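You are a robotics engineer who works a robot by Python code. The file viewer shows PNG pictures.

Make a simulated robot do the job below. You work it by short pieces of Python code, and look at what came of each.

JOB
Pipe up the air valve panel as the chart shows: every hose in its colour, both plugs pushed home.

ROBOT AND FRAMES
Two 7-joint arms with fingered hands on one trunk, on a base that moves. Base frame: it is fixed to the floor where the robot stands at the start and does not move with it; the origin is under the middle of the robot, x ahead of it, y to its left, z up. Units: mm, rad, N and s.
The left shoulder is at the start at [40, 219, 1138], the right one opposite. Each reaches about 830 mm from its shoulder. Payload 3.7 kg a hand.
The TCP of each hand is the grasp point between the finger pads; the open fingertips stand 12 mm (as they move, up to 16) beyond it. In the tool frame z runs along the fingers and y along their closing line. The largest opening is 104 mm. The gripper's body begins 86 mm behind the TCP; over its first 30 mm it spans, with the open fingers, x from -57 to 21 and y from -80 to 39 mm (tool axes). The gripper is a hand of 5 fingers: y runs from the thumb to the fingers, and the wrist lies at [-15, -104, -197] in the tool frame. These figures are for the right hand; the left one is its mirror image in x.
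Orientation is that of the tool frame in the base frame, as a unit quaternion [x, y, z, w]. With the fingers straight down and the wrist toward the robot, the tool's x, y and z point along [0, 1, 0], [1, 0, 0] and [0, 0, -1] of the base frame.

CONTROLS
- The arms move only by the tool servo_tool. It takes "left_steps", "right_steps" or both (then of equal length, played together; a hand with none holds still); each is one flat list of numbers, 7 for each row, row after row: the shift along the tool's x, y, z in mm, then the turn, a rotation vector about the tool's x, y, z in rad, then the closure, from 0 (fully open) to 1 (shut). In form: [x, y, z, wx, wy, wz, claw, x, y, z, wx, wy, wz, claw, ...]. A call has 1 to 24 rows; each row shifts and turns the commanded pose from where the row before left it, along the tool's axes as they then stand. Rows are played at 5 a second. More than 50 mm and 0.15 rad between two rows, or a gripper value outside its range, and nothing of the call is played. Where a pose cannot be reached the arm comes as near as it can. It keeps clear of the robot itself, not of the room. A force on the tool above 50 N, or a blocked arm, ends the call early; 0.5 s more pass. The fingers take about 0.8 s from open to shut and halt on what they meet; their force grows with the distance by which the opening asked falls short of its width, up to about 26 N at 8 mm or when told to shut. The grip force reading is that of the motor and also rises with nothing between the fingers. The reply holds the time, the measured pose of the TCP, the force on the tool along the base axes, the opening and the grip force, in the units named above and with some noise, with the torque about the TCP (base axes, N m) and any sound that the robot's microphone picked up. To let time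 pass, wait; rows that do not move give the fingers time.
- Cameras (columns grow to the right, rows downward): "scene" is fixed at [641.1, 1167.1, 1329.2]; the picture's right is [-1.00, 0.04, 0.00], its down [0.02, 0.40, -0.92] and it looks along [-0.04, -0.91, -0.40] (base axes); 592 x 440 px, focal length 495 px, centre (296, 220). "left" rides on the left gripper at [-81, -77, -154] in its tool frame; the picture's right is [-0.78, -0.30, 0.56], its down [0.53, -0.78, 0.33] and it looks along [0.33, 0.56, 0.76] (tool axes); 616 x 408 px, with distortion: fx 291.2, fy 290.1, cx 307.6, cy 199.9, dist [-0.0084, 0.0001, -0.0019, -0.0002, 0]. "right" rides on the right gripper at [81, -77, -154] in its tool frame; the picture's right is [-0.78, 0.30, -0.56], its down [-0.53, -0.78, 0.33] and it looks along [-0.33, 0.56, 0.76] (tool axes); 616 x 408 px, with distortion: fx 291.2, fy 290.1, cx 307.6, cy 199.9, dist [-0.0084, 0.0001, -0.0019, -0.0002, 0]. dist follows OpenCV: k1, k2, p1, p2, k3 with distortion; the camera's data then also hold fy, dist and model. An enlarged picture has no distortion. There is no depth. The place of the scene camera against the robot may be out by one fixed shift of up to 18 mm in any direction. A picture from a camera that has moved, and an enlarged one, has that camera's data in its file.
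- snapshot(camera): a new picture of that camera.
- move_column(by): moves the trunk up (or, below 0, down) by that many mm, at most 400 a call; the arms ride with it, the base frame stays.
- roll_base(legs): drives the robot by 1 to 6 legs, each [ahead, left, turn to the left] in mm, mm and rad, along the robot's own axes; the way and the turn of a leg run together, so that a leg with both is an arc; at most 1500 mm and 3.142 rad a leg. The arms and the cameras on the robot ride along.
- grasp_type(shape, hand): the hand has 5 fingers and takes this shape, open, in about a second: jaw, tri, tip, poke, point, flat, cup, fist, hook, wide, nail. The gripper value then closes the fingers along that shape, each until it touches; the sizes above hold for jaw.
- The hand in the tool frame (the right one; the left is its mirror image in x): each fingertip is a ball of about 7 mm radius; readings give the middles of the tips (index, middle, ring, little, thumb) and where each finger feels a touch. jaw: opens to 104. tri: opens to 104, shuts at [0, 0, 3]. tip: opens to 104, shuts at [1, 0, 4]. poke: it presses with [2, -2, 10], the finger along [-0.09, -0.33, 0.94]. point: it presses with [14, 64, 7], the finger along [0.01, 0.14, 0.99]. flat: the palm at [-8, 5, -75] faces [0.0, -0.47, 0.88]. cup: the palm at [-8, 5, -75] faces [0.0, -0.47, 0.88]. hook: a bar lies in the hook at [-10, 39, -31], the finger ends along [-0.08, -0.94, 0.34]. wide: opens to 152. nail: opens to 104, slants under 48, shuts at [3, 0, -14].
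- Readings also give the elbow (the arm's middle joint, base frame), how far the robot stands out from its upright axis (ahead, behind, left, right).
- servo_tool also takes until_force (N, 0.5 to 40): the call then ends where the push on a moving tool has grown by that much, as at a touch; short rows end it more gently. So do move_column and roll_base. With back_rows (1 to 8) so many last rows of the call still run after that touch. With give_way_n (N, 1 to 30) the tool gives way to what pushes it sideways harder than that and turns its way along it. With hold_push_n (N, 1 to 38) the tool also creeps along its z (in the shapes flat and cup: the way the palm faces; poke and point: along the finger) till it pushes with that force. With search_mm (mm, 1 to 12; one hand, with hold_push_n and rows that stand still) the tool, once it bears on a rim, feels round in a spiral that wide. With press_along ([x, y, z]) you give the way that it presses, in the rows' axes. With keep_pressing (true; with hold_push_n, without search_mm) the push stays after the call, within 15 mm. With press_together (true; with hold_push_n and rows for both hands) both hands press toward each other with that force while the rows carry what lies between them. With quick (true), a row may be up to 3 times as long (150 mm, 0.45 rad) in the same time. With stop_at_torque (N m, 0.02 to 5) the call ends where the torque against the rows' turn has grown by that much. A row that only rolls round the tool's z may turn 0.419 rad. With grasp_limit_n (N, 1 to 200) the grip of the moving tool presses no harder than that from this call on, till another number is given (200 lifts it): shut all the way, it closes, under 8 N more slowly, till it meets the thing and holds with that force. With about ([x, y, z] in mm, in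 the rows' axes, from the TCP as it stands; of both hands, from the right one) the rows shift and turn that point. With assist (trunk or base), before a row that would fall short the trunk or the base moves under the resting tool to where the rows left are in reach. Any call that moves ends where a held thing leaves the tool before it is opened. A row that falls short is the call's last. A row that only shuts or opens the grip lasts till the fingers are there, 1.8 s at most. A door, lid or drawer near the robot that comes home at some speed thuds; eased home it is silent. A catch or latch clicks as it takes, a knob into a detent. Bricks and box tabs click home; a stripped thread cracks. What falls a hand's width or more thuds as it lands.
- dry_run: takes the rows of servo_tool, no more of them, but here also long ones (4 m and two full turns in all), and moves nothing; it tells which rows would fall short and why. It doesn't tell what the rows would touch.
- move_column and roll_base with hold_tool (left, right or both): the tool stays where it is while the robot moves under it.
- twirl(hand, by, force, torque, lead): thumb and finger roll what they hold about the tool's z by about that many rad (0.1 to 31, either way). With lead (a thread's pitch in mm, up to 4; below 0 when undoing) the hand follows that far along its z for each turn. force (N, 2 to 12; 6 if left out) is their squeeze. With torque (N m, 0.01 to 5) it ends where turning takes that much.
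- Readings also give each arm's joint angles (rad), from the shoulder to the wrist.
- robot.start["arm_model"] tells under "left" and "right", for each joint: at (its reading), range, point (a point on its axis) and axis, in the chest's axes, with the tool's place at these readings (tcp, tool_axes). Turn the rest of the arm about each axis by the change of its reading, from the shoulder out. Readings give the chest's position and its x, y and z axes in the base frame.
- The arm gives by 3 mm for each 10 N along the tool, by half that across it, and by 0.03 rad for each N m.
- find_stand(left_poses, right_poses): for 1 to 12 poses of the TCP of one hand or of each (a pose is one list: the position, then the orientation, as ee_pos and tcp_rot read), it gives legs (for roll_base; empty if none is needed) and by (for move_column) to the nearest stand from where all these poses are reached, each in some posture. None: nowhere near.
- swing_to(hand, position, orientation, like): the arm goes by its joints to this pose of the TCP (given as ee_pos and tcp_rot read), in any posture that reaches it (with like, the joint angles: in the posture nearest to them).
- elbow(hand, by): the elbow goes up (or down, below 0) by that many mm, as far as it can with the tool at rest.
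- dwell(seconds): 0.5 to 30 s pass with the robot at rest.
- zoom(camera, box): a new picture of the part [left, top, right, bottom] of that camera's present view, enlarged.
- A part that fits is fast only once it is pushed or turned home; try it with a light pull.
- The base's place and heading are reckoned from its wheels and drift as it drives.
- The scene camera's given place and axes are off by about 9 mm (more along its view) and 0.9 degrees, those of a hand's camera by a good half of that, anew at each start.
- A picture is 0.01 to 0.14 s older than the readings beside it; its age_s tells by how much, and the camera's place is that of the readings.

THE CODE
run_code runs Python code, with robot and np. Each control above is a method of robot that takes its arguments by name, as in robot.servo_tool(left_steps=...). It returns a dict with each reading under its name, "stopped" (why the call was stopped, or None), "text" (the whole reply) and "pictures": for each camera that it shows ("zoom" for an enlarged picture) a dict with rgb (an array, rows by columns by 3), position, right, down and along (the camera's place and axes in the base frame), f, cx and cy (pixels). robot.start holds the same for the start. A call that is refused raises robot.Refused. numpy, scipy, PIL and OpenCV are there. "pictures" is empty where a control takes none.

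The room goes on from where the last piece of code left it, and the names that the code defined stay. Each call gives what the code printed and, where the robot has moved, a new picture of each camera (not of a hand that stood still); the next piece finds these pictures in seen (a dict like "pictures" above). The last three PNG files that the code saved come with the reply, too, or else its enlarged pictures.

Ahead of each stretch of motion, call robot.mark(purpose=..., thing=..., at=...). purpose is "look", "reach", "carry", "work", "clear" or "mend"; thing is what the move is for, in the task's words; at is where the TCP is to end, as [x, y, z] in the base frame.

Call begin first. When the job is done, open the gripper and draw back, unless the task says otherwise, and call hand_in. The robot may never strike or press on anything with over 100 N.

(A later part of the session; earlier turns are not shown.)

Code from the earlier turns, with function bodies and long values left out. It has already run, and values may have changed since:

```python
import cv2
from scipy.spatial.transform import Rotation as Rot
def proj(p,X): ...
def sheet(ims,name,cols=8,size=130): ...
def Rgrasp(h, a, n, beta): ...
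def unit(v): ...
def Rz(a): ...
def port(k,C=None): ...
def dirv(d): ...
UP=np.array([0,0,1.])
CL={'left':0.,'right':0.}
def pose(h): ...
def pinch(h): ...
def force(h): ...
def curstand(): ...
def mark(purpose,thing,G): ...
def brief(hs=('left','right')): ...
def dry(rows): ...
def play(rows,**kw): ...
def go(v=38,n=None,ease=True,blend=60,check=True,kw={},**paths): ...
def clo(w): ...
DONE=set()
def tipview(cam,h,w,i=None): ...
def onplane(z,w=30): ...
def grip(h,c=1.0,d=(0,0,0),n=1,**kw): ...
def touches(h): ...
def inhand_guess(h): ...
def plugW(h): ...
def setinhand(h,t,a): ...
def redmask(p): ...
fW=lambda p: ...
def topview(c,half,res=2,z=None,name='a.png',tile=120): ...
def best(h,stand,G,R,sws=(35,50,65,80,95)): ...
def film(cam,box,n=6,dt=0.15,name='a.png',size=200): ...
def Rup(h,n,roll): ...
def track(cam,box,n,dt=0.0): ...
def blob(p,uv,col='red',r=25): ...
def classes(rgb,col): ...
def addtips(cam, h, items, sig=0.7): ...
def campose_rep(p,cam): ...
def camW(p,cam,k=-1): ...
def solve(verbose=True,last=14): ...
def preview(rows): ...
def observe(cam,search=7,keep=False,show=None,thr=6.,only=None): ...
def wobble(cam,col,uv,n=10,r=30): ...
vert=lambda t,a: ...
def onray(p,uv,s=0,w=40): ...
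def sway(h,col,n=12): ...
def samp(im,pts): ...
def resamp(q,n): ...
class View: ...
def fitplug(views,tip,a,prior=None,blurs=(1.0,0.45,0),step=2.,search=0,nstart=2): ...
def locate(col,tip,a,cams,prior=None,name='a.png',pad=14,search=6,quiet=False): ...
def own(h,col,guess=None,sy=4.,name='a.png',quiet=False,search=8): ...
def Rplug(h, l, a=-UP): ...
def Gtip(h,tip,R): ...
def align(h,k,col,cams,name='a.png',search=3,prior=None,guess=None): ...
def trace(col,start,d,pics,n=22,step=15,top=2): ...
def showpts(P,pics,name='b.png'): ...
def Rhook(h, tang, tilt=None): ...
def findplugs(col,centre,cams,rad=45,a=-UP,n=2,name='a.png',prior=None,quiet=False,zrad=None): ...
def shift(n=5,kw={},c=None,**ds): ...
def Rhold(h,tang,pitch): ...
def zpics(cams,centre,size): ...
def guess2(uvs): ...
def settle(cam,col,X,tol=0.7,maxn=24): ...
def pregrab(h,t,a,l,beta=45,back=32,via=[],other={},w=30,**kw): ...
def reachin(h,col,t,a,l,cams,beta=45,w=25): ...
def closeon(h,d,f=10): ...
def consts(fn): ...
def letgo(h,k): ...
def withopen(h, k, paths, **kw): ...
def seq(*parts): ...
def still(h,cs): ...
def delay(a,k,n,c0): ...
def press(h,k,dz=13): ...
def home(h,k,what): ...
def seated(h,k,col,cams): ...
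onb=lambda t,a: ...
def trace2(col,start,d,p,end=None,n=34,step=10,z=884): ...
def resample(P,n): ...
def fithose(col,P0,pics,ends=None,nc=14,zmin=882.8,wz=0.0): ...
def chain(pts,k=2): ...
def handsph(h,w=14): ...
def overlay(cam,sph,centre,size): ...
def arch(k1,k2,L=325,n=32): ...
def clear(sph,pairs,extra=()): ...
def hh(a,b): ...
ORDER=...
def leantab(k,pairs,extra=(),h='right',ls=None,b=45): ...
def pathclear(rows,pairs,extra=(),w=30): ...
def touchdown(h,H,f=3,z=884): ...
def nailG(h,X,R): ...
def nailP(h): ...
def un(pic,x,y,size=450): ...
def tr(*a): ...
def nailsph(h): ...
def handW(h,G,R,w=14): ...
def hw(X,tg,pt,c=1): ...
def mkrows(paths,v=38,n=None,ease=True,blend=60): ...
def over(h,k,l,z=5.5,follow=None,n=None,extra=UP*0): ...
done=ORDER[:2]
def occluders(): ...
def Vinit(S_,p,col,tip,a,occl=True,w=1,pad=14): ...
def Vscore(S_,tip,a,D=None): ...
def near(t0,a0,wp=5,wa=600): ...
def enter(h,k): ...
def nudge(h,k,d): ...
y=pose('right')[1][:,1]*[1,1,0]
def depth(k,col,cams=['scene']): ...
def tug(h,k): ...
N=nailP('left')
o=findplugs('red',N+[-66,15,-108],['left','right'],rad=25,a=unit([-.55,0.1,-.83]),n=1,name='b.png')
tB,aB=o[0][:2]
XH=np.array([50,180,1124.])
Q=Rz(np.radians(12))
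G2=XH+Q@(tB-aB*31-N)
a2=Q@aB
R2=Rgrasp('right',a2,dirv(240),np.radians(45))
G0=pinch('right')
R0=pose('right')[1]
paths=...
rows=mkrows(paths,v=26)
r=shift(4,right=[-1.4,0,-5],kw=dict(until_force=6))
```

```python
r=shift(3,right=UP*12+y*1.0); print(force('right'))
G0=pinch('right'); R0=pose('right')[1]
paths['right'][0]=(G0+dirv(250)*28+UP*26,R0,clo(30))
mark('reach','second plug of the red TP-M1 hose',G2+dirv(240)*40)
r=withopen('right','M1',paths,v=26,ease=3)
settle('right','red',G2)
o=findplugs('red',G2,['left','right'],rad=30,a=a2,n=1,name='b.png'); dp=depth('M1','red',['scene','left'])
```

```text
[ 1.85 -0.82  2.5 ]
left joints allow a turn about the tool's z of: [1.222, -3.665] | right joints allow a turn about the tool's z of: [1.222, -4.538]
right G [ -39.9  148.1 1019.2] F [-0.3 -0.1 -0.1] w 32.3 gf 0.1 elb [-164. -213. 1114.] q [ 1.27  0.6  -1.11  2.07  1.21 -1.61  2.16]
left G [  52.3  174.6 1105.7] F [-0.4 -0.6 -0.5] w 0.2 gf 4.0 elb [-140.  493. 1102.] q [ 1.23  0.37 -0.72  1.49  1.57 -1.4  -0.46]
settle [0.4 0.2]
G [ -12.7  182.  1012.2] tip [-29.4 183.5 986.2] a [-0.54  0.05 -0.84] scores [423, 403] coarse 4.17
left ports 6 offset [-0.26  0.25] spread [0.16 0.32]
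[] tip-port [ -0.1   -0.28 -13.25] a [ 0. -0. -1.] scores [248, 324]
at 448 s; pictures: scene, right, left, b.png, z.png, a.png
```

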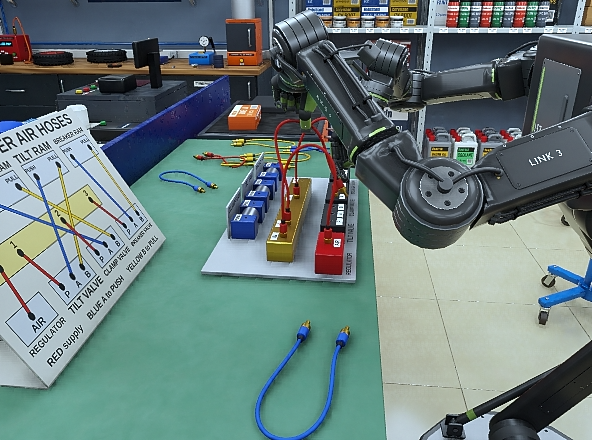

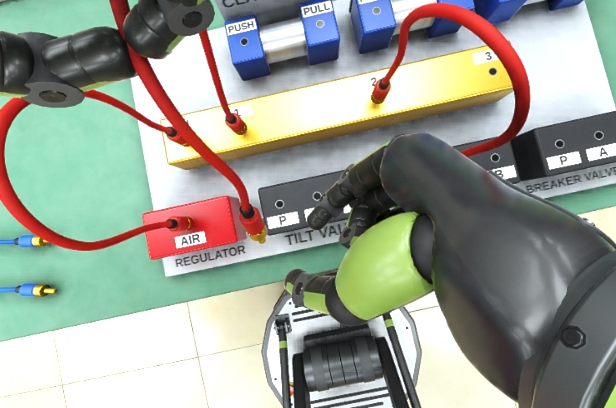

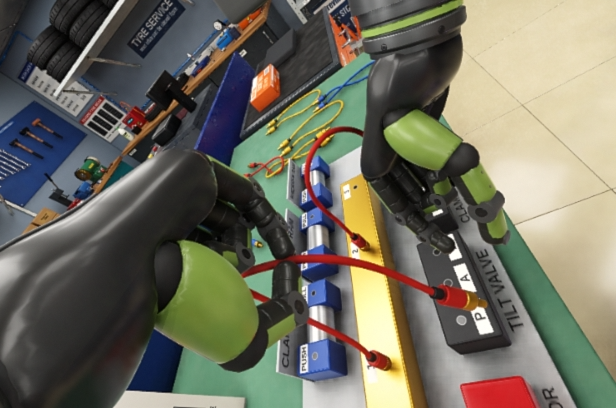

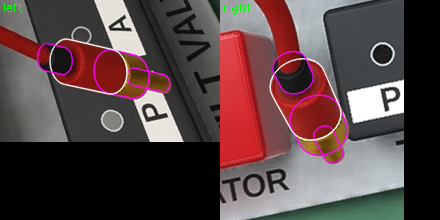

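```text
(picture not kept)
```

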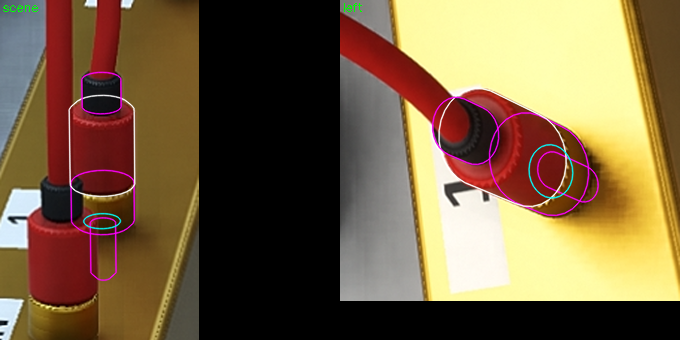

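```python
t,a=o[0][:2]; R=Rgrasp('right',a,dirv(241),np.radians(45))
print(hh(handW('right',t-a*31,R),handW('left',pinch('left'),pose('left')[1])), dry(mkrows({'right':[(t-a*31,R,clo(25))]},n=5)))
def reachin(h,col,t,a,l,cams,beta=45,w=25):
    R=Rgrasp(h,a,dirv(l),np.radians(beta)); go(**{h:[(t-a*31,R,clo(w))]},n=5,check=False)
    t,a=locate(col,t,a,cams,search=3,name='b.png',prior=near(t,a,0.5,200)); P,R=pose(h); c=t-a*31-pinch(h); e=unit(np.cross(R[:,1],a))*(1 if h=='right' else -1); print('stereo offsets lateral %.1f y %.1f along %.1f'%(c@e,c@R[:,1],c@a))
    t2,a2,de,c2=own(h,col,(t,a),search=0); print(touches(h))
    d=(e*(c@e)+de)/2+e*0.7+a*(c@a)*0.7+R[:,1]*((c+c2)@R[:,1]/2)*0.6; print('d',d.round(1))
    return t,a,d
t,a,d=reachin('right','red',t,a,241,['left','right'])
```

```text
17 every row is in reach
right joints allow a turn about the tool's z of: [1.047, -1.396]
right G [ -10.7  182.3 1011.1] F [-0.7  0.2 -0.2] w 25.5 gf 0.0 elb [-154. -187. 1106.] q [ 1.26  0.5  -1.15  1.97  1.1  -1.55  2.16]
tip [-27.7 183.2 983.7] a [-0.52  0.04 -0.85] G [ -11.6  181.8 1010.1] az 175 scores [198, 340]
stereo offsets lateral -0.5 y 0.1 along 1.3
right offset lateral -1.3 y -1.1 along -1.6 a [-0.52  0.04 -0.85] score 370
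['right_fingertips: [[-0.3, 20.5, 5.2], [-8.6, -3.3, -47.0], [-24.4, -6.6, -55.8], [-35.8, -9.1, -62.2], [0.3, -20.8, 3.6]]']
d [-0.8 -0.  -0.6]
at 449 s; pictures: scene, right, b.png, a.png
```

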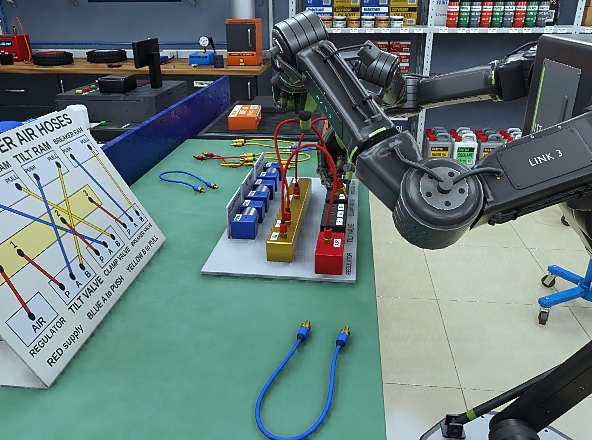

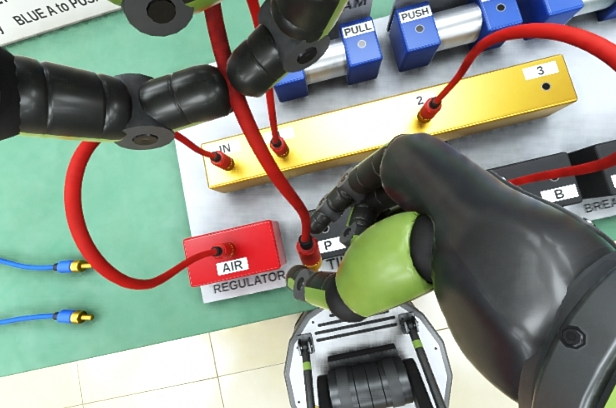

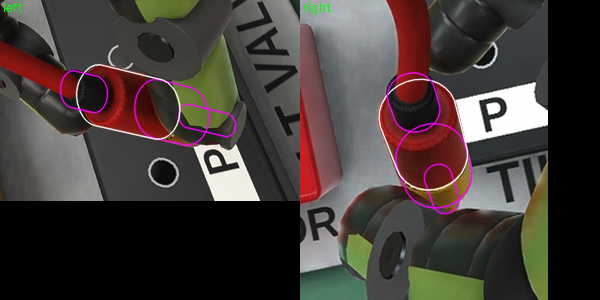

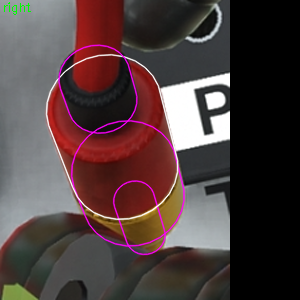

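```python
closeon('right',d)
t,a=locate('red',t,a,['left','right'],search=0,name='b.png',prior=near(t,a,1,300)); setinhand('right',t,a)
def handoff(h,k,l,holder_path,wait=4,vh=30,z=6,v=22,via=None,dryonly=False):
    g='left' if h=='right' else 'right'
    Rr=Rplug(h,l); Gr=Gtip(h,port(k)+UP*z,Rr)
    c0=CL[g]; CL[g]=clo(32); rl=mkrows({g:holder_path},v=vh)[g]; CL[g]=c0
    rl=np.r_[still(g,[clo(18),clo(32)])[g],rl]
    rr=mkrows({h:(via or [])+[(Gr+UP*18,Rr,1),(Gr,Rr,1)]},v=v)[h]
    n=max(len(rl),len(rr)+wait); rows={g:delay(rl,0,n,1),h:delay(rr,wait,n,1)}; tx=dry(rows)
    print(n,tx,best(h,curstand(),Gr,Rr),pathclear(rows,[p for p in ORDER if p[0] in DONE and p[1] in DONE],w=16))
    return rows if tx.startswith('every') else None
N=nailP('left')
rows=handoff('right','TP',238,[hw(N+[0,22,45],10,16,clo(32)),hw([30,390,1110],45,10,clo(24))])
```

```text
right joints allow a turn about the tool's z of: [1.047, -1.396]
right G [ -12.6  182.5 1010.4] F [-0.9  0.2 -0.5] w 15.2 gf 10.2 elb [-154. -187. 1106.] q [ 1.26  0.5  -1.14  1.97  1.1  -1.55  2.16]
['right_fingertips: [[0.9, 11.3, 3.4], [-7.8, -4.0, -56.0], [-24.9, -6.1, -63.9], [-36.4, -7.1, -68.2], [0.2, -10.3, 2.7]]', 'right_touch: [[0.8, 8.1, 2.6], -, -, -, [-0.1, -5.6, 2.1]]']
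tip [-28.1 182.3 984.4] a [-0.56  0.03 -0.83] G [ -10.9  181.3 1010.2] az 177 scores [235, 230]
right in hand: tip [-22.2   1.6  24.2] a [-0.72 -0.01  0.69] beta 46.3 s 30.3 axis off [-0.3  1.9 -0.3]
16 every row is in reach (0.3, 35) {'left': [('plug', ((134, 'IN'), 0)), ('hose', ((37, 'AIR'), 0)), ('panel', (182, 0))], 'right': [('plug', ((36, 'CP'), 15)), ('hose', ((32, 'CP'), 0)), ('panel', (30, 15))], 'hands': (16, 2)}
at 451 s; pictures: scene, right, b.png
```

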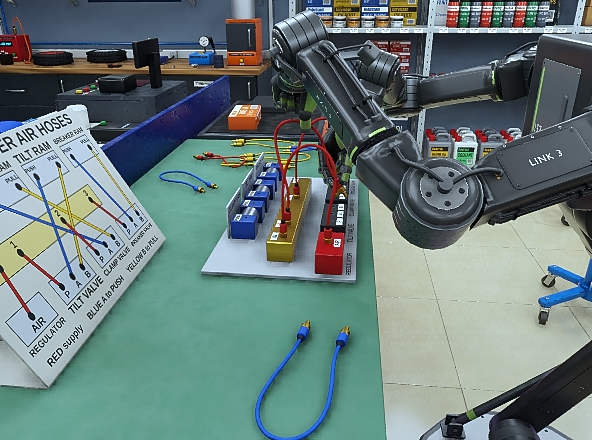

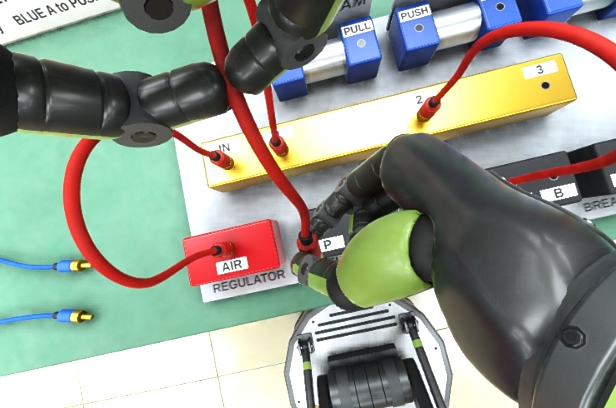

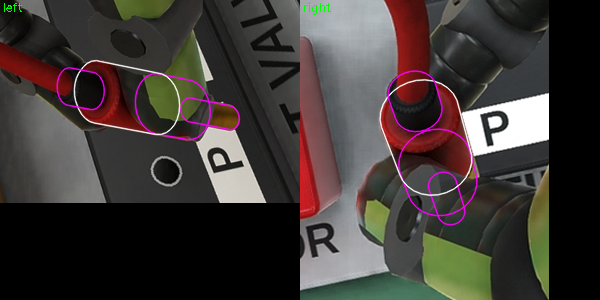

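```python
rows=handoff('right','TP',238,[hw(N+[4,8,48],10,16,clo(34)),hw([30,390,1115],45,10,clo(24))])
mark('carry','red hose plug to tilt valve P',port('TP')+UP*37)
r=play(rows); brief(); print(touches('right'))
def aim(h,k,col,cams):
    g=plugW(h); t,a=align(h,k,col,cams,search=0,guess=g,prior=near(*g,wp=1,wa=150)); setinhand(h,t,a); return t,a
t,a=aim('right','TP','red',['scene','left','right'])
```

```text
16 every row is in reach (0.3, 35) {'left': [('plug', ((134, 'IN'), 0)), ('hose', ((37, 'AIR'), 0)), ('panel', (182, 0))], 'right': [('plug', ((36, 'CP'), 15)), ('hose', ((32, 'CP'), 0)), ('panel', (30, 15))], 'hands': (16, 2)}
left joints allow a turn about the tool's z of: [2.793, -3.316] | right joints allow a turn about the tool's z of: [1.047, -6.283]
left G [  34.2  390.9 1101. ] F [-0.4  0.7  0. ] w 24.2 gf 0.1 elb [-246.  635. 1105.] q [ 1.08  0.93 -0.56  1.84  1.47 -1.4  -0.07]
right G [ -2.8 172.4 967.5] F [0.2 0.7 0.8] w 15.0 gf 10.2 elb [-172. -201. 1064.] q [ 1.12  0.55 -1.46  2.24  0.2  -1.53  2.43]
['right_fingertips: [[0.9, 11.3, 3.4], [-7.6, -2.8, -57.6], [-24.5, -5.5, -65.5], [-37.6, -5.3, -70.2], [1.4, -11.0, 2.4]]', 'right_touch: [[1.4, 8.3, 2.8], -, -, -, [1.4, -6.5, 2.6]]']
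right ports 6 offset [ 0.26 -0.9 ] spread [0.14 0.08]
['scene ring 7.0 [-0.1 -0.1]', 'left ring 10.0 [-0.1  0. ]'] tip-port [-2.69 -1.86  6.9 ] a [-0.05 -0.05 -1.  ] scores [213, 271, 204]
right in hand: tip [-22.5   0.8  22.9] a [-0.77 -0.03  0.64] beta 50.0 s 29.7 axis off [0.2 1.7 0.4]
at 457 s; pictures: scene, right, left, z.png, a.png
```

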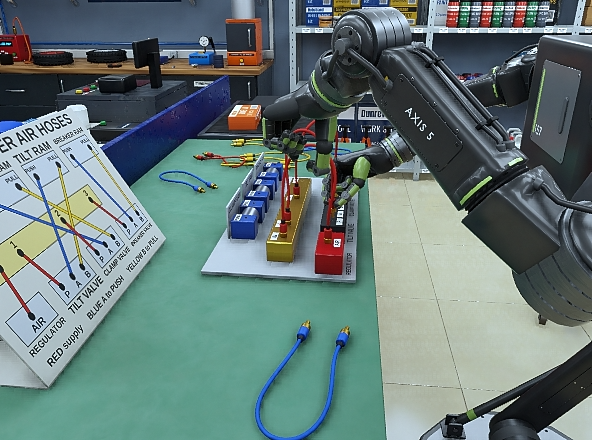

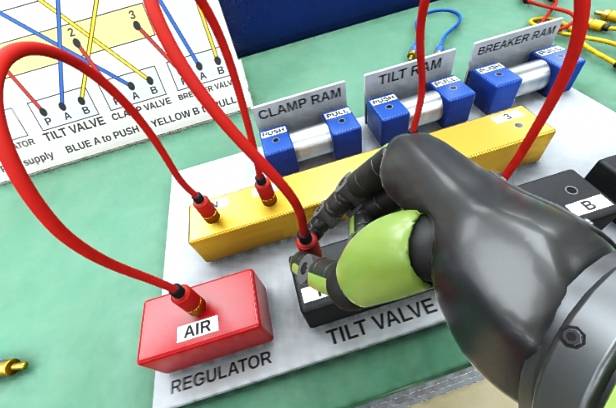

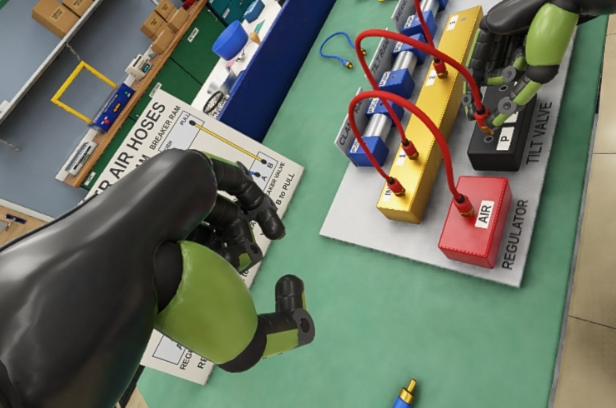

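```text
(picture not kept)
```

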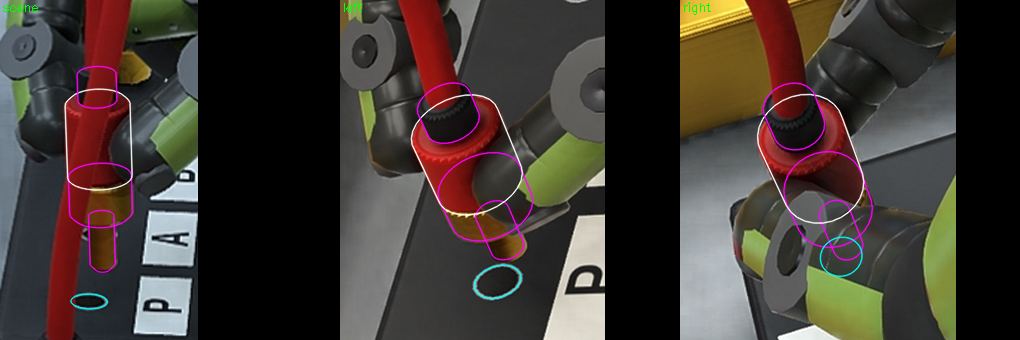

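```python
def fine(h,k,col,cams,z=3.5):
    X=port(k); t,a=plugW(h); ax=np.cross(a,-UP)
    if np.linalg.norm((t-X)[:2])>2.2 or np.linalg.norm(ax)>0.045:
        R=Rot.from_rotvec(ax).as_matrix()@pose(h)[1] if np.linalg.norm(ax)>0.03 else pose(h)[1]
        play(mkrows({h:[(Gtip(h,X+UP*z,R),R,1)]},n=2 if np.linalg.norm(ax)<0.12 else 3)); t,a=aim(h,k,col,cams)
    return np.linalg.norm((t-X)[:2])<2.2 and np.linalg.norm(np.cross(a,-UP))<0.06
def enter(h,k):
    X=port(k); R=pose(h)[1]; t,a=plugW(h); d=X+UP*2-t
    ra=np.zeros((2,7)); ra[0,:3]=R.T@(d*[1,1,.5]); ra[1,:3]=R.T@(d*[0,0,.5])
    rb=np.zeros((6,7)); rb[:,:3]=R.T@np.array([0,0,-10.5/6]); rows=np.r_[ra,rb]; rows[:,6]=1
    r=play({h:rows},until_force=5); tt=plugW(h)[0]-X; print('enter',bool(r['stopped']),tt.round(1),force(h).round(1),'snap' in r['text']); return tt[2]
def depth(k,col,cams=['scene'],h='right',name='a.png'):
    t,a=align(h,k,col,cams,name=name,search=0,guess=(port(k)-UP*12,-UP),prior=lambda t,a:3000*np.sum((a+UP)**2)+30*np.sum((t-port(k))[:2]**2)); return t[2]-port(k)[2]
cams=['scene','left','right']
if fine('right','TP','red',cams):
    ok=home('right','TP','red plug in tilt valve P'); depth('TP','red',['left','right'],name='b.png')
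```

```text
right ports 6 offset [1.22 0.54] spread [0.42 0.3 ]
['scene ring 6.7 [-0.1 -0.1]', 'left ring 8.4 [-0.1  0.2]'] tip-port [-0.05 -0.74  4.63] a [-0.01  0.01 -1.  ] scores [218, 282, 208]
right in hand: tip [-23.   -0.4  21.2] a [-0.76 -0.05  0.64] beta 49.8 s 29.0 axis off [-0.9  0.9 -1. ]
enter False [ 0.1  1.  -5.3] [ 0.9 -0.4  5.5] False
press None [ -1.1   1.3 -16.1] [-0.3 -0.7  8.1] []
press None [ -1.1   0.5 -18.7] [-1.3 -2.3 14.8] []
['right_fingertips: [[2.2, 12.2, 3.1], [-8.7, -1.5, -58.3], [-26.2, -3.4, -65.7], [-37.2, -5.9, -70.5], [3.0, -9.7, 1.6]]', 'right_touch: [[0.9, 8.5, 3.3], -, -, -, [3.3, -5.1, 2.6]]']
left ports 6 offset [-1.03  0.47] spread [0.16 0.28]
right ports 5 offset [-0.69 -1.1 ] spread [0.11 0.28]
[] tip-port [ 0.36 -0.26 -9.57] a [-0.02 -0.03 -1.  ] scores [250, 265]
at 463 s; pictures: scene, right, a.png, z.png, b.png
```

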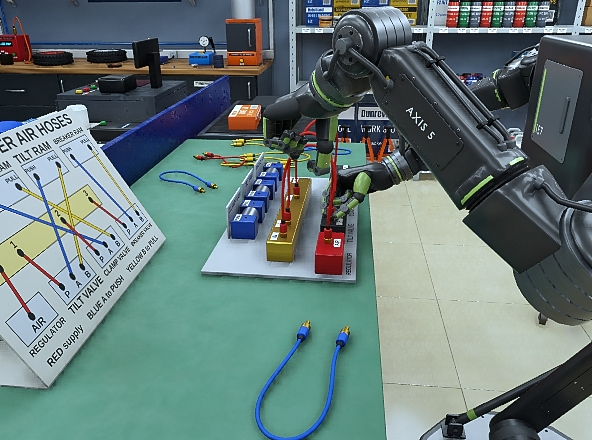

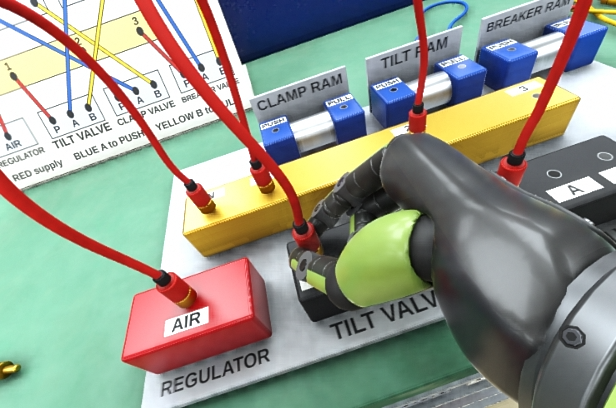

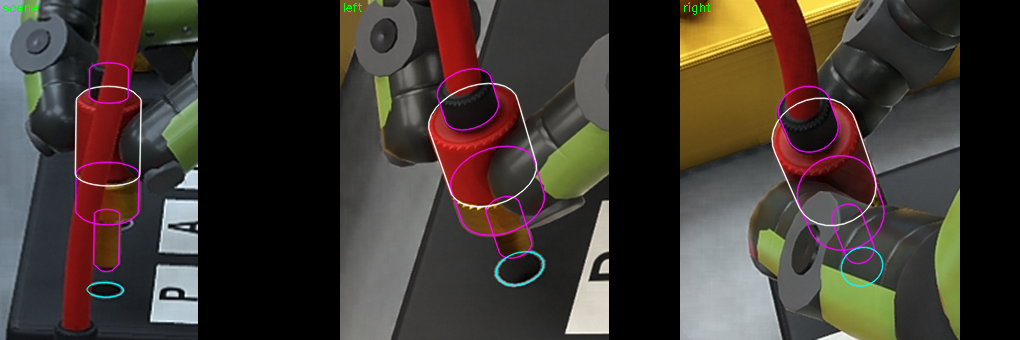

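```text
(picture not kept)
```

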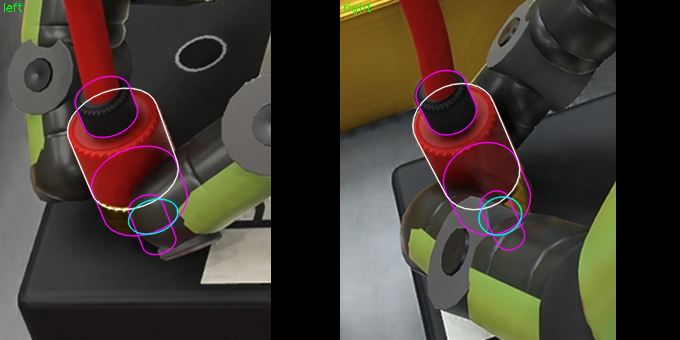

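```python
mark('mend','red plug in tilt valve P',port('TP')+UP*37)
y=pose('right')[1][:,1]*[1,1,0]; R=pose('right')[1]
rows=np.zeros((5,7)); rows[:3,:3]=R.T@(UP*13.5+y*1.2)/3; rows[:,6]=[1,1,1,clo(16),clo(20)]
r=play({'right':rows}); brief(['right']); print(touches('right'))
t,a=align('right','TP','red',['left','right'],search=0,guess=(port('TP')-UP*9,-UP),prior=lambda t,a:1000*np.sum((a+UP)**2)+20*np.sum((t-port('TP'))[:2]**2))
t2,a2,de,c2=own('right','red',(t,a),search=0,name='b.png'); print(t-a*31-pinch('right'),c2)
```

```text
right joints allow a turn about the tool's z of: [1.222, -1.571]
right G [ -0.7 175.9 946.7] F [-0.   0.3 -1. ] w 19.2 gf 0.0 elb [-182. -202. 1047.] q [ 1.04  0.56 -1.5   2.21  0.04 -1.46  2.48]
['right_fingertips: [[0.9, 15.4, 4.0], [-8.7, -1.5, -58.3], [-26.2, -3.4, -65.7], [-37.2, -5.9, -70.5], [1.7, -12.4, 2.5]]']
left ports 5 offset [-1.34  0.68] spread [0.15 0.38]
right ports 7 offset [ 0.22 -0.28] spread [0.2  0.13]
[] tip-port [ 0.14 -0.19 -9.17] a [-0.01 -0.04 -1.  ] scores [247, 286]
right offset lateral -2.5 y 2.1 along -7.0 a [ 0.01 -0.04 -1.  ] score 300
[ 1.06 -2.6   5.97] [ 0.41 -2.94  7.15]
at 464 s; pictures: scene, right, z.png, a.png, b.png
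```

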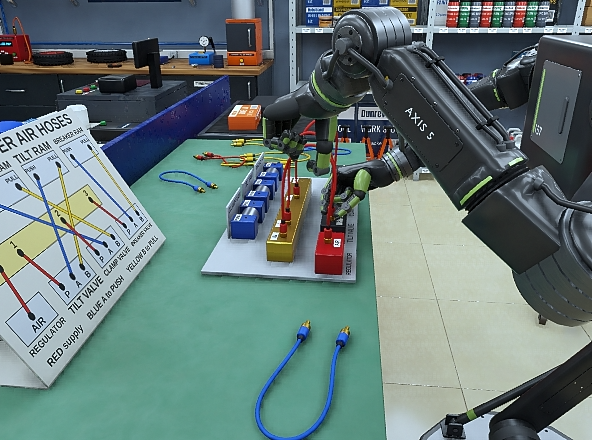

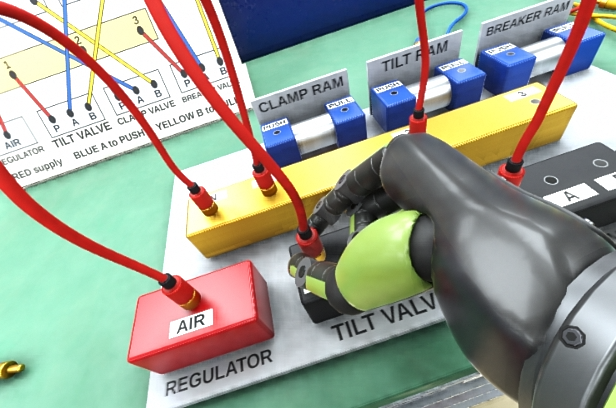

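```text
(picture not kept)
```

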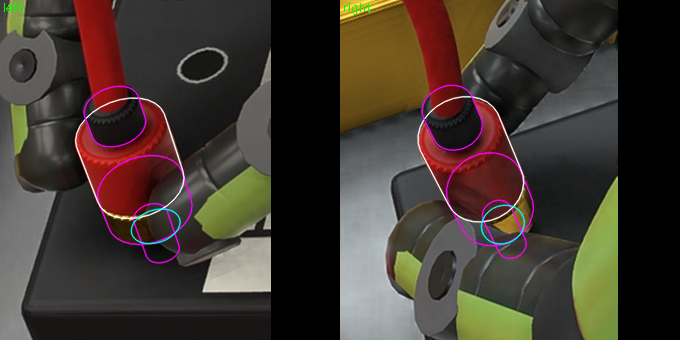

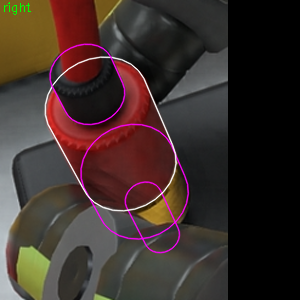

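```python
R=pose('right')[1]; rows=np.zeros((6,7)); rows[:3,:3]=R.T@np.array([1.1,-1.8,20.5])/3; rows[:,6]=[clo(20),clo(20),clo(19),clo(10),1,1]
r=play({'right':rows},grasp_limit_n=10); brief(['right']); print(touches('right'))
p=zpics(['left','right'],port('TP')+UP*28,45); sheet([(c,q['rgb']) for c,q in zip('lr',p)],'b.png',2,450)
```

```text
right joints allow a turn about the tool's z of: [1.222, -1.571]
right G [  0.1 173.1 966. ] F [-0.3 -0.9 -0.3] w 7.2 gf 9.5 elb [-180. -203. 1058.] q [ 1.09  0.56 -1.48  2.24  0.1  -1.49  2.47]
['right_fingertips: [[2.1, 8.6, 4.6], [-9.0, -2.8, -53.6], [-25.3, -7.8, -61.8], [-35.6, -6.7, -67.4], [0.2, -9.4, 2.2]]', 'right_touch: [[1.1, 5.4, 4.6], -, -, -, [0.4, -2.5, 3.0]]']
at 466 s; pictures: scene, right, b.png
```

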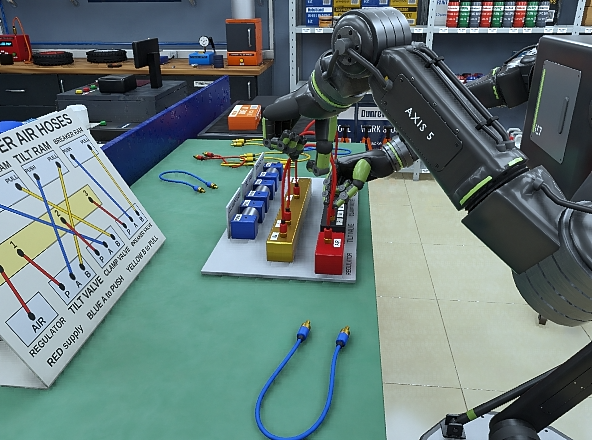

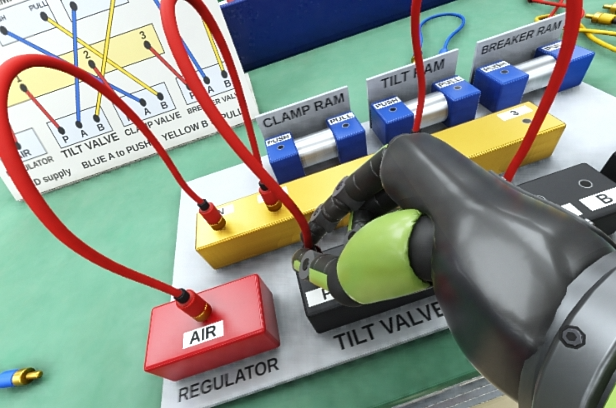

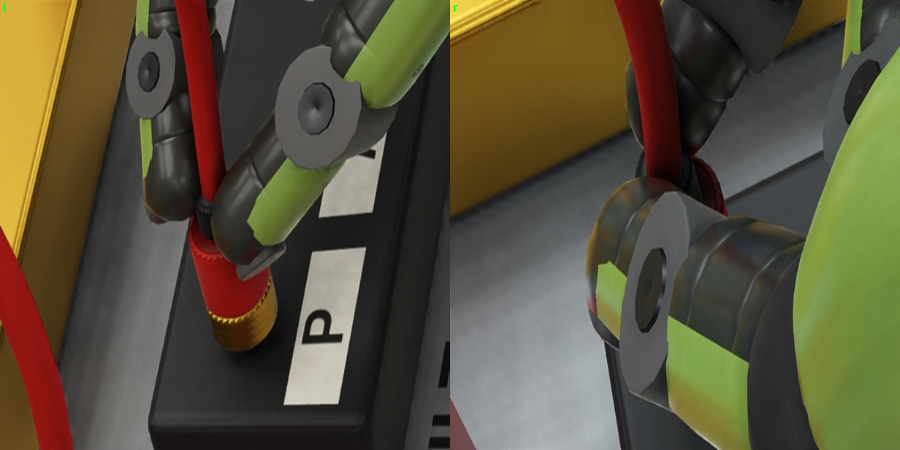

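```python
def heard(r): return [l for l in r['text'].split('\n') if 'heard' in l]
mark('work','push red plug in tilt valve P home',port('TP')+UP*32)
r=shift(8,right=-UP*16-y*0.6,kw=dict(until_force=14,grasp_limit_n=13)); print(bool(r['stopped']),pinch('right').round(1),force('right').round(1),heard(r)); print(touches('right'))
depth('TP','red',['left'])
```

```text
True [  1.2 172.2 960.7] [ 0.7 -1.2  3.2] []
['right_fingertips: [[1.3, 8.9, 3.2], [-8.9, -1.2, -58.7], [-24.1, -5.2, -65.7], [-37.1, -5.2, -71.0], [3.0, -8.8, 3.5]]', 'right_touch: [[1.0, 5.0, 3.4], -, -, -, [1.8, -3.9, 2.9]]']
left ports 4 offset [ 0.24 -0.58] spread [0.05 0.07]
[] tip-port [-0.29 -0.11 -9.74] a [-0.04 -0.   -1.  ] scores [209]
at 469 s; pictures: scene, right, z.png, a.png
```

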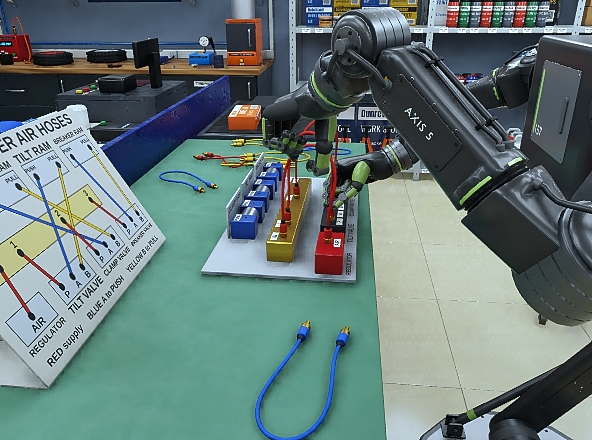

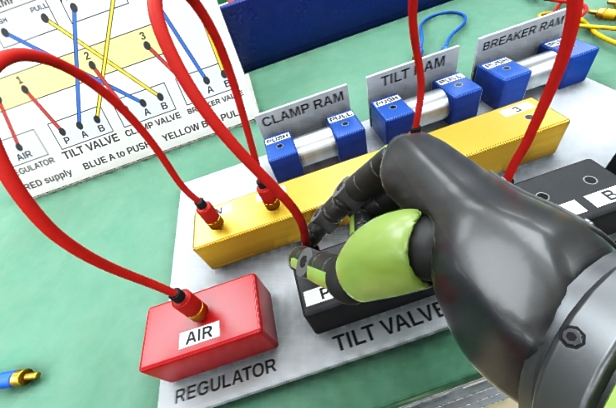

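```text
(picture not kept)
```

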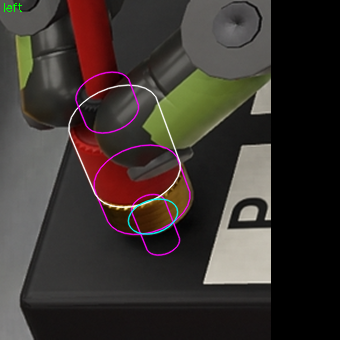

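```python
R=pose('right')[1]; rows=np.zeros((9,7)); rows[0,:3]=R.T@np.array([-2.0,0,0]); rows[1:,:3]=R.T@(-UP*17+np.array([-0.8,0,0]))/8; rows[:,6]=1
r=play({'right':rows},until_force=18); print(bool(r['stopped']),pinch('right').round(1),force('right').round(1),heard(r)); print(touches('right'))
depth('TP','red',['left'])
```

```text
False [ -1.8 172.9 956.5] [ 1.9 -1.3 20. ] ['heard: snap']
['right_fingertips: [[2.7, 9.2, 3.1], [-8.9, -1.2, -58.7], [-24.1, -5.2, -65.7], [-37.1, -5.2, -71.0], [3.8, -7.5, 2.0]]', 'right_touch: [[1.5, 6.4, 4.0], -, -, -, [3.5, -2.5, 2.3]]']
left ports 4 offset [ 0.72 -0.58] spread [0.05 0.12]
[] tip-port [ -0.13  -0.06 -13.27] a [-0.01  0.   -1.  ] scores [182]
at 471 s; pictures: scene, right, z.png, a.png
```

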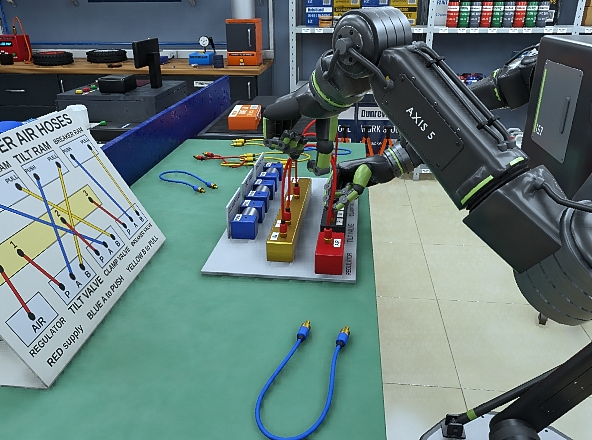

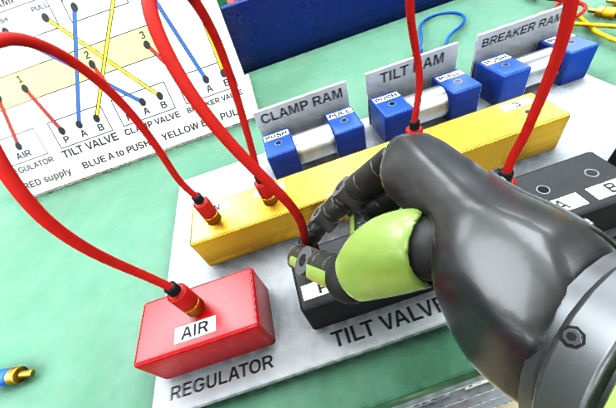

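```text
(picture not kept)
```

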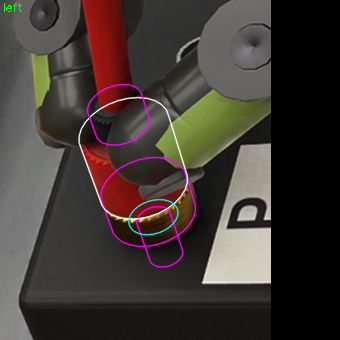

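```python
import io,contextlib
def quiet(f,*a,**k):
    with contextlib.redirect_stdout(io.StringIO()): return f(*a,**k)
for dz in (15,3,2,2):
    r=shift(5 if dz>5 else 1,right=UP*dz+np.array([0.08*dz,0,0])*(dz>5)); dp=quiet(depth,'TP','red',['left']); print(dz,pinch('right').round(1),force('right').round(1),'depth %.1f'%dp,heard(r),touches('right')[-1])
    if force('right')[2]<-3.5 or dp>-12.3: break
```

```text
15 [ -2.3 173.  959. ] [ 1.2 -0.5  1.3] depth -12.6 [] right_touch: [[0.6, 6.2, 4.2], -, -, -, [2.0, -2.7, 3.2]]
3 [ -2.  173.1 960.4] [ 0.5 -1.2 -1.1] depth -12.7 [] right_touch: [[0.8, 4.8, 3.3], -, -, -, [1.2, -2.8, 2.6]]
2 [  0.8 175.1 962.5] [-0.1 -0.8 -2.8] depth -12.0 [] right_touch: [[0.9, 4.8, 2.6], -, -, -, [-1.8, -2.5, 2.6]]
at 473 s; pictures: scene, right, z.png, a.png
```

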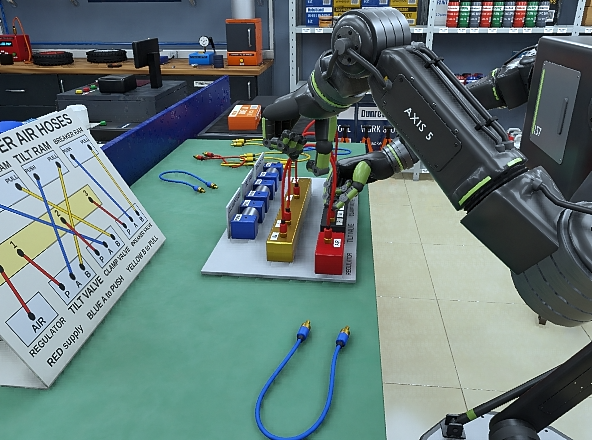

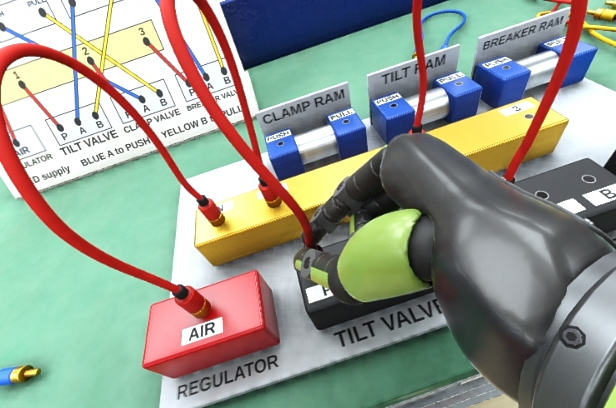

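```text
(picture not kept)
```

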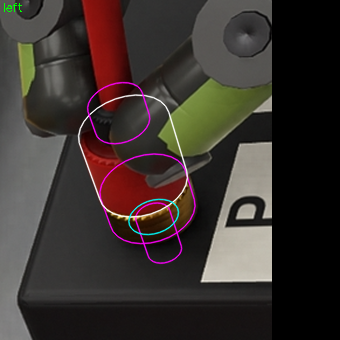

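```python
ims=[]
def colpic(cam,k):
    p=zpics([cam],port(k)+UP*10,30)[0]; u=proj(p,port(k)+UP*10); s=p['f']/np.linalg.norm(port(k)-p['position'])*22
    return cv2.warpAffine(p['rgb'],np.array([[150/s,0,150-u[0]*150/s],[0,150/s,150-u[1]*150/s]]),(300,300),flags=cv2.INTER_CUBIC)
ims.append(('-2.8',colpic('left','TP')))
for dz in (2,2):
    r=shift(1,right=UP*dz); print(dz,pinch('right').round(1),force('right').round(1),heard(r),touches('right')); ims.append(('%.1f'%force('right')[2],colpic('left','TP')))
    if force('right')[2]<-4.5 or quiet(depth,'TP','red',['left'],name='c.png')>-11: break
sheet(ims,'b.png',3,300)
```

```text
2 [  0. 174. 967.] [0.6 0.6 0.3] [] ['right_fingertips: [[0.7, 8.7, 4.2], [-9.2, -2.4, -59.9], [-26.5, -4.4, -65.0], [-37.1, -5.2, -71.0], [-0.1, -7.9, 1.9]]', 'right_touch: [[-2.8, 5.3, 5.4], -, -, -, [-2.8, -2.2, 3.5]]']
2 [ -0.1 173.9 967.2] [ 0.3 -0.1  0.4] [] ['right_fingertips: [[0.7, 8.7, 4.2], [-8.6, -2.3, -57.7], [-26.5, -4.4, -65.0], [-37.1, -5.2, -71.0], [-1.0, -8.3, 3.6]]', 'right_touch: [[-3.6, 5.9, 5.3], -, -, -, [-3.9, -2.1, 4.7]]']
at 474 s; pictures: scene, right, z.png, c.png, b.png
```

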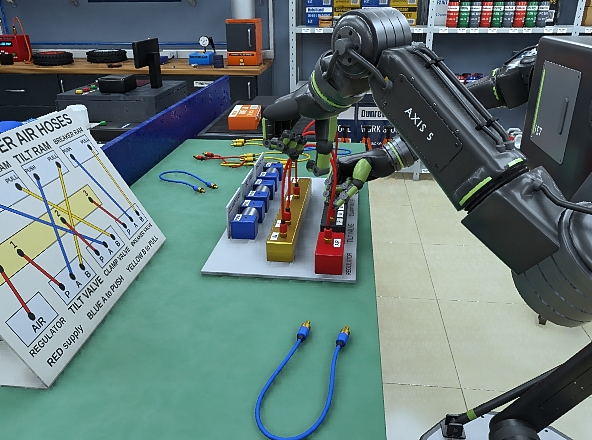

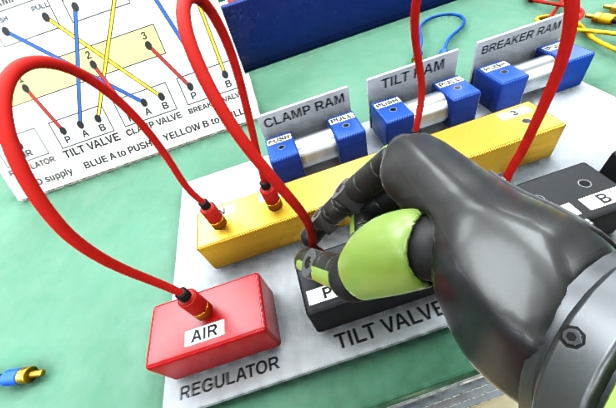

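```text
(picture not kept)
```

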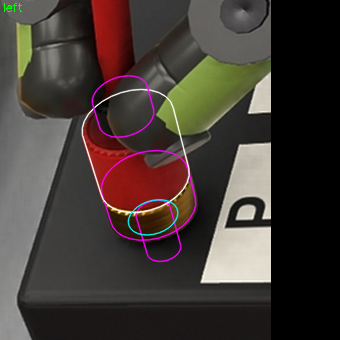

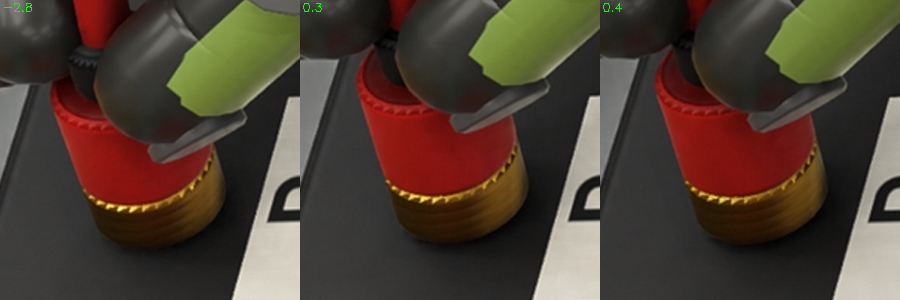

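```python
R=pose('right')[1]; rows=np.zeros((9,7)); rows[:,:3]=R.T@(-UP*21+np.array([-1.6,-0.3,0]))/9; rows[:,6]=1
r=play({'right':rows},until_force=17); print(bool(r['stopped']),pinch('right').round(1),force('right').round(1),heard(r)); print(touches('right'))
ims.append(('again',colpic('left','TP'))); depth('TP','red',['left']); sheet(ims,'b.png',4,300)
```

```text
True [ -0.9 175.1 964.2] [3.1 5.3 0.7] []
['right_fingertips: [[1.7, 3.5, 1.7], [-8.6, -2.3, -57.7], [-26.5, -4.4, -65.0], [-37.1, -5.2, -71.0], [0.1, -5.4, 1.5]]', 'right_touch: [-, -, -, -, [-1.6, 0.7, 0.0]]']
left ports 4 offset [0.02 0.05] spread [0.05 0.1 ]
[] tip-port [ -0.35  -0.08 -10.67] a [ 0.04  0.03 -1.  ] scores [191]
at 477 s; pictures: scene, right, z.png, a.png, b.png
```

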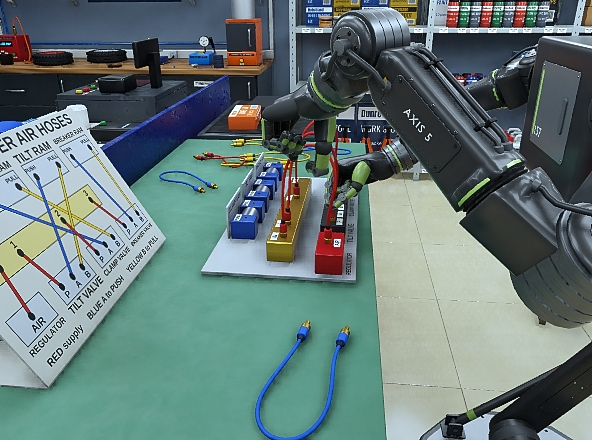

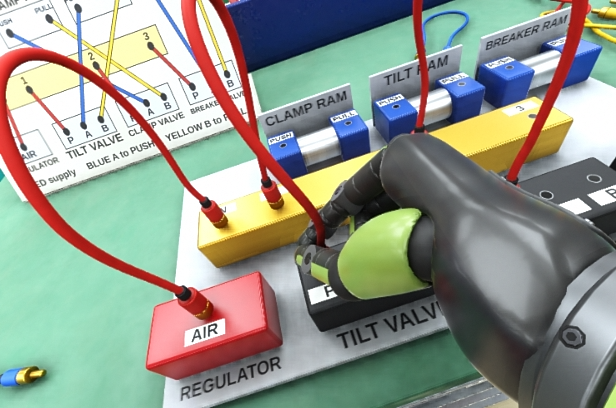

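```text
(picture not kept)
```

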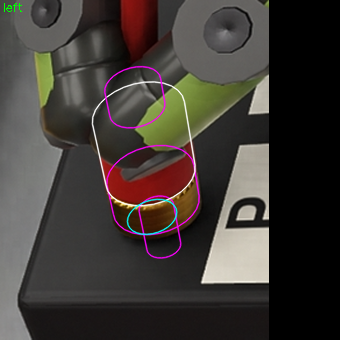

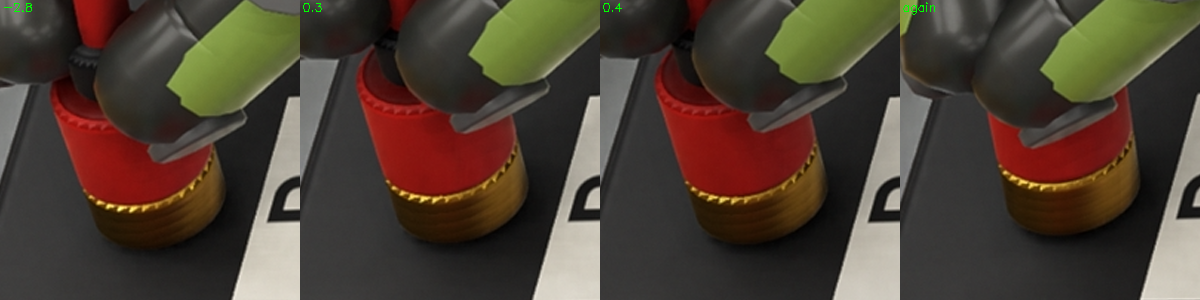

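```python
mark('mend','red plug in tilt valve P',port('TP')+UP*36)
R=pose('right')[1]; rows=np.zeros((3,7)); rows[1,:3]=R.T@(UP*2); rows[:,6]=[clo(8),clo(15),clo(17)]
r=play({'right':rows}); brief(['right']); print(touches('right'))
t,a=align('right','TP','red',['left','right'],search=0,guess=(port('TP')-UP*11,-UP),prior=lambda t,a:1000*np.sum((a+UP)**2)+20*np.sum((t-port('TP'))[:2]**2))
t2,a2,de,c2=own('right','red',(t,a),search=0,name='b.png',sy=2); print(t-a*45-pinch('right'),t2-a2*45-pinch('right'))
```

```text
right joints allow a turn about the tool's z of: [1.222, -1.571]
right G [ -2.3 173.2 966.3] F [ 0.9 -0.6 -0.2] w 18.3 gf 0.0 elb [-180. -204. 1050.] q [ 1.06  0.56 -1.45  2.25  0.09 -1.49  2.44]
['right_fingertips: [[1.0, 15.9, 3.6], [-9.5, -3.8, -47.6], [-25.0, -6.7, -55.6], [-35.5, -8.1, -62.0], [-1.1, -16.5, 2.7]]']
left ports 5 offset [0.43 0.65] spread [0.07 0.23]
right ports 6 offset [ 0.41 -0.19] spread [0.18 0.11]
[] tip-port [  0.04  -0.11 -12.7 ] a [-0.01  0.03 -1.  ] scores [283, 163]
right offset lateral -1.8 y 1.6 along 14.5 a [ 0.    0.03 -1.  ] score 171
[ 2.71 -2.4  -3.17] [ 0.99 -2.71 -0.59]
at 479 s; pictures: scene, right, z.png, a.png, b.png
```

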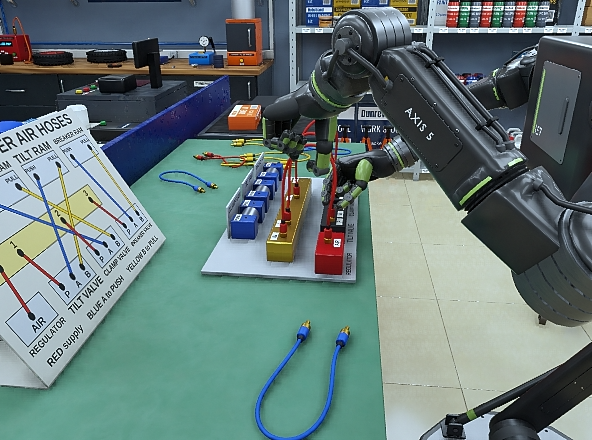

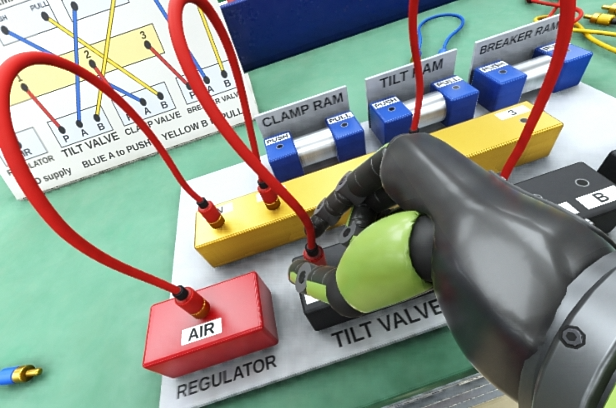

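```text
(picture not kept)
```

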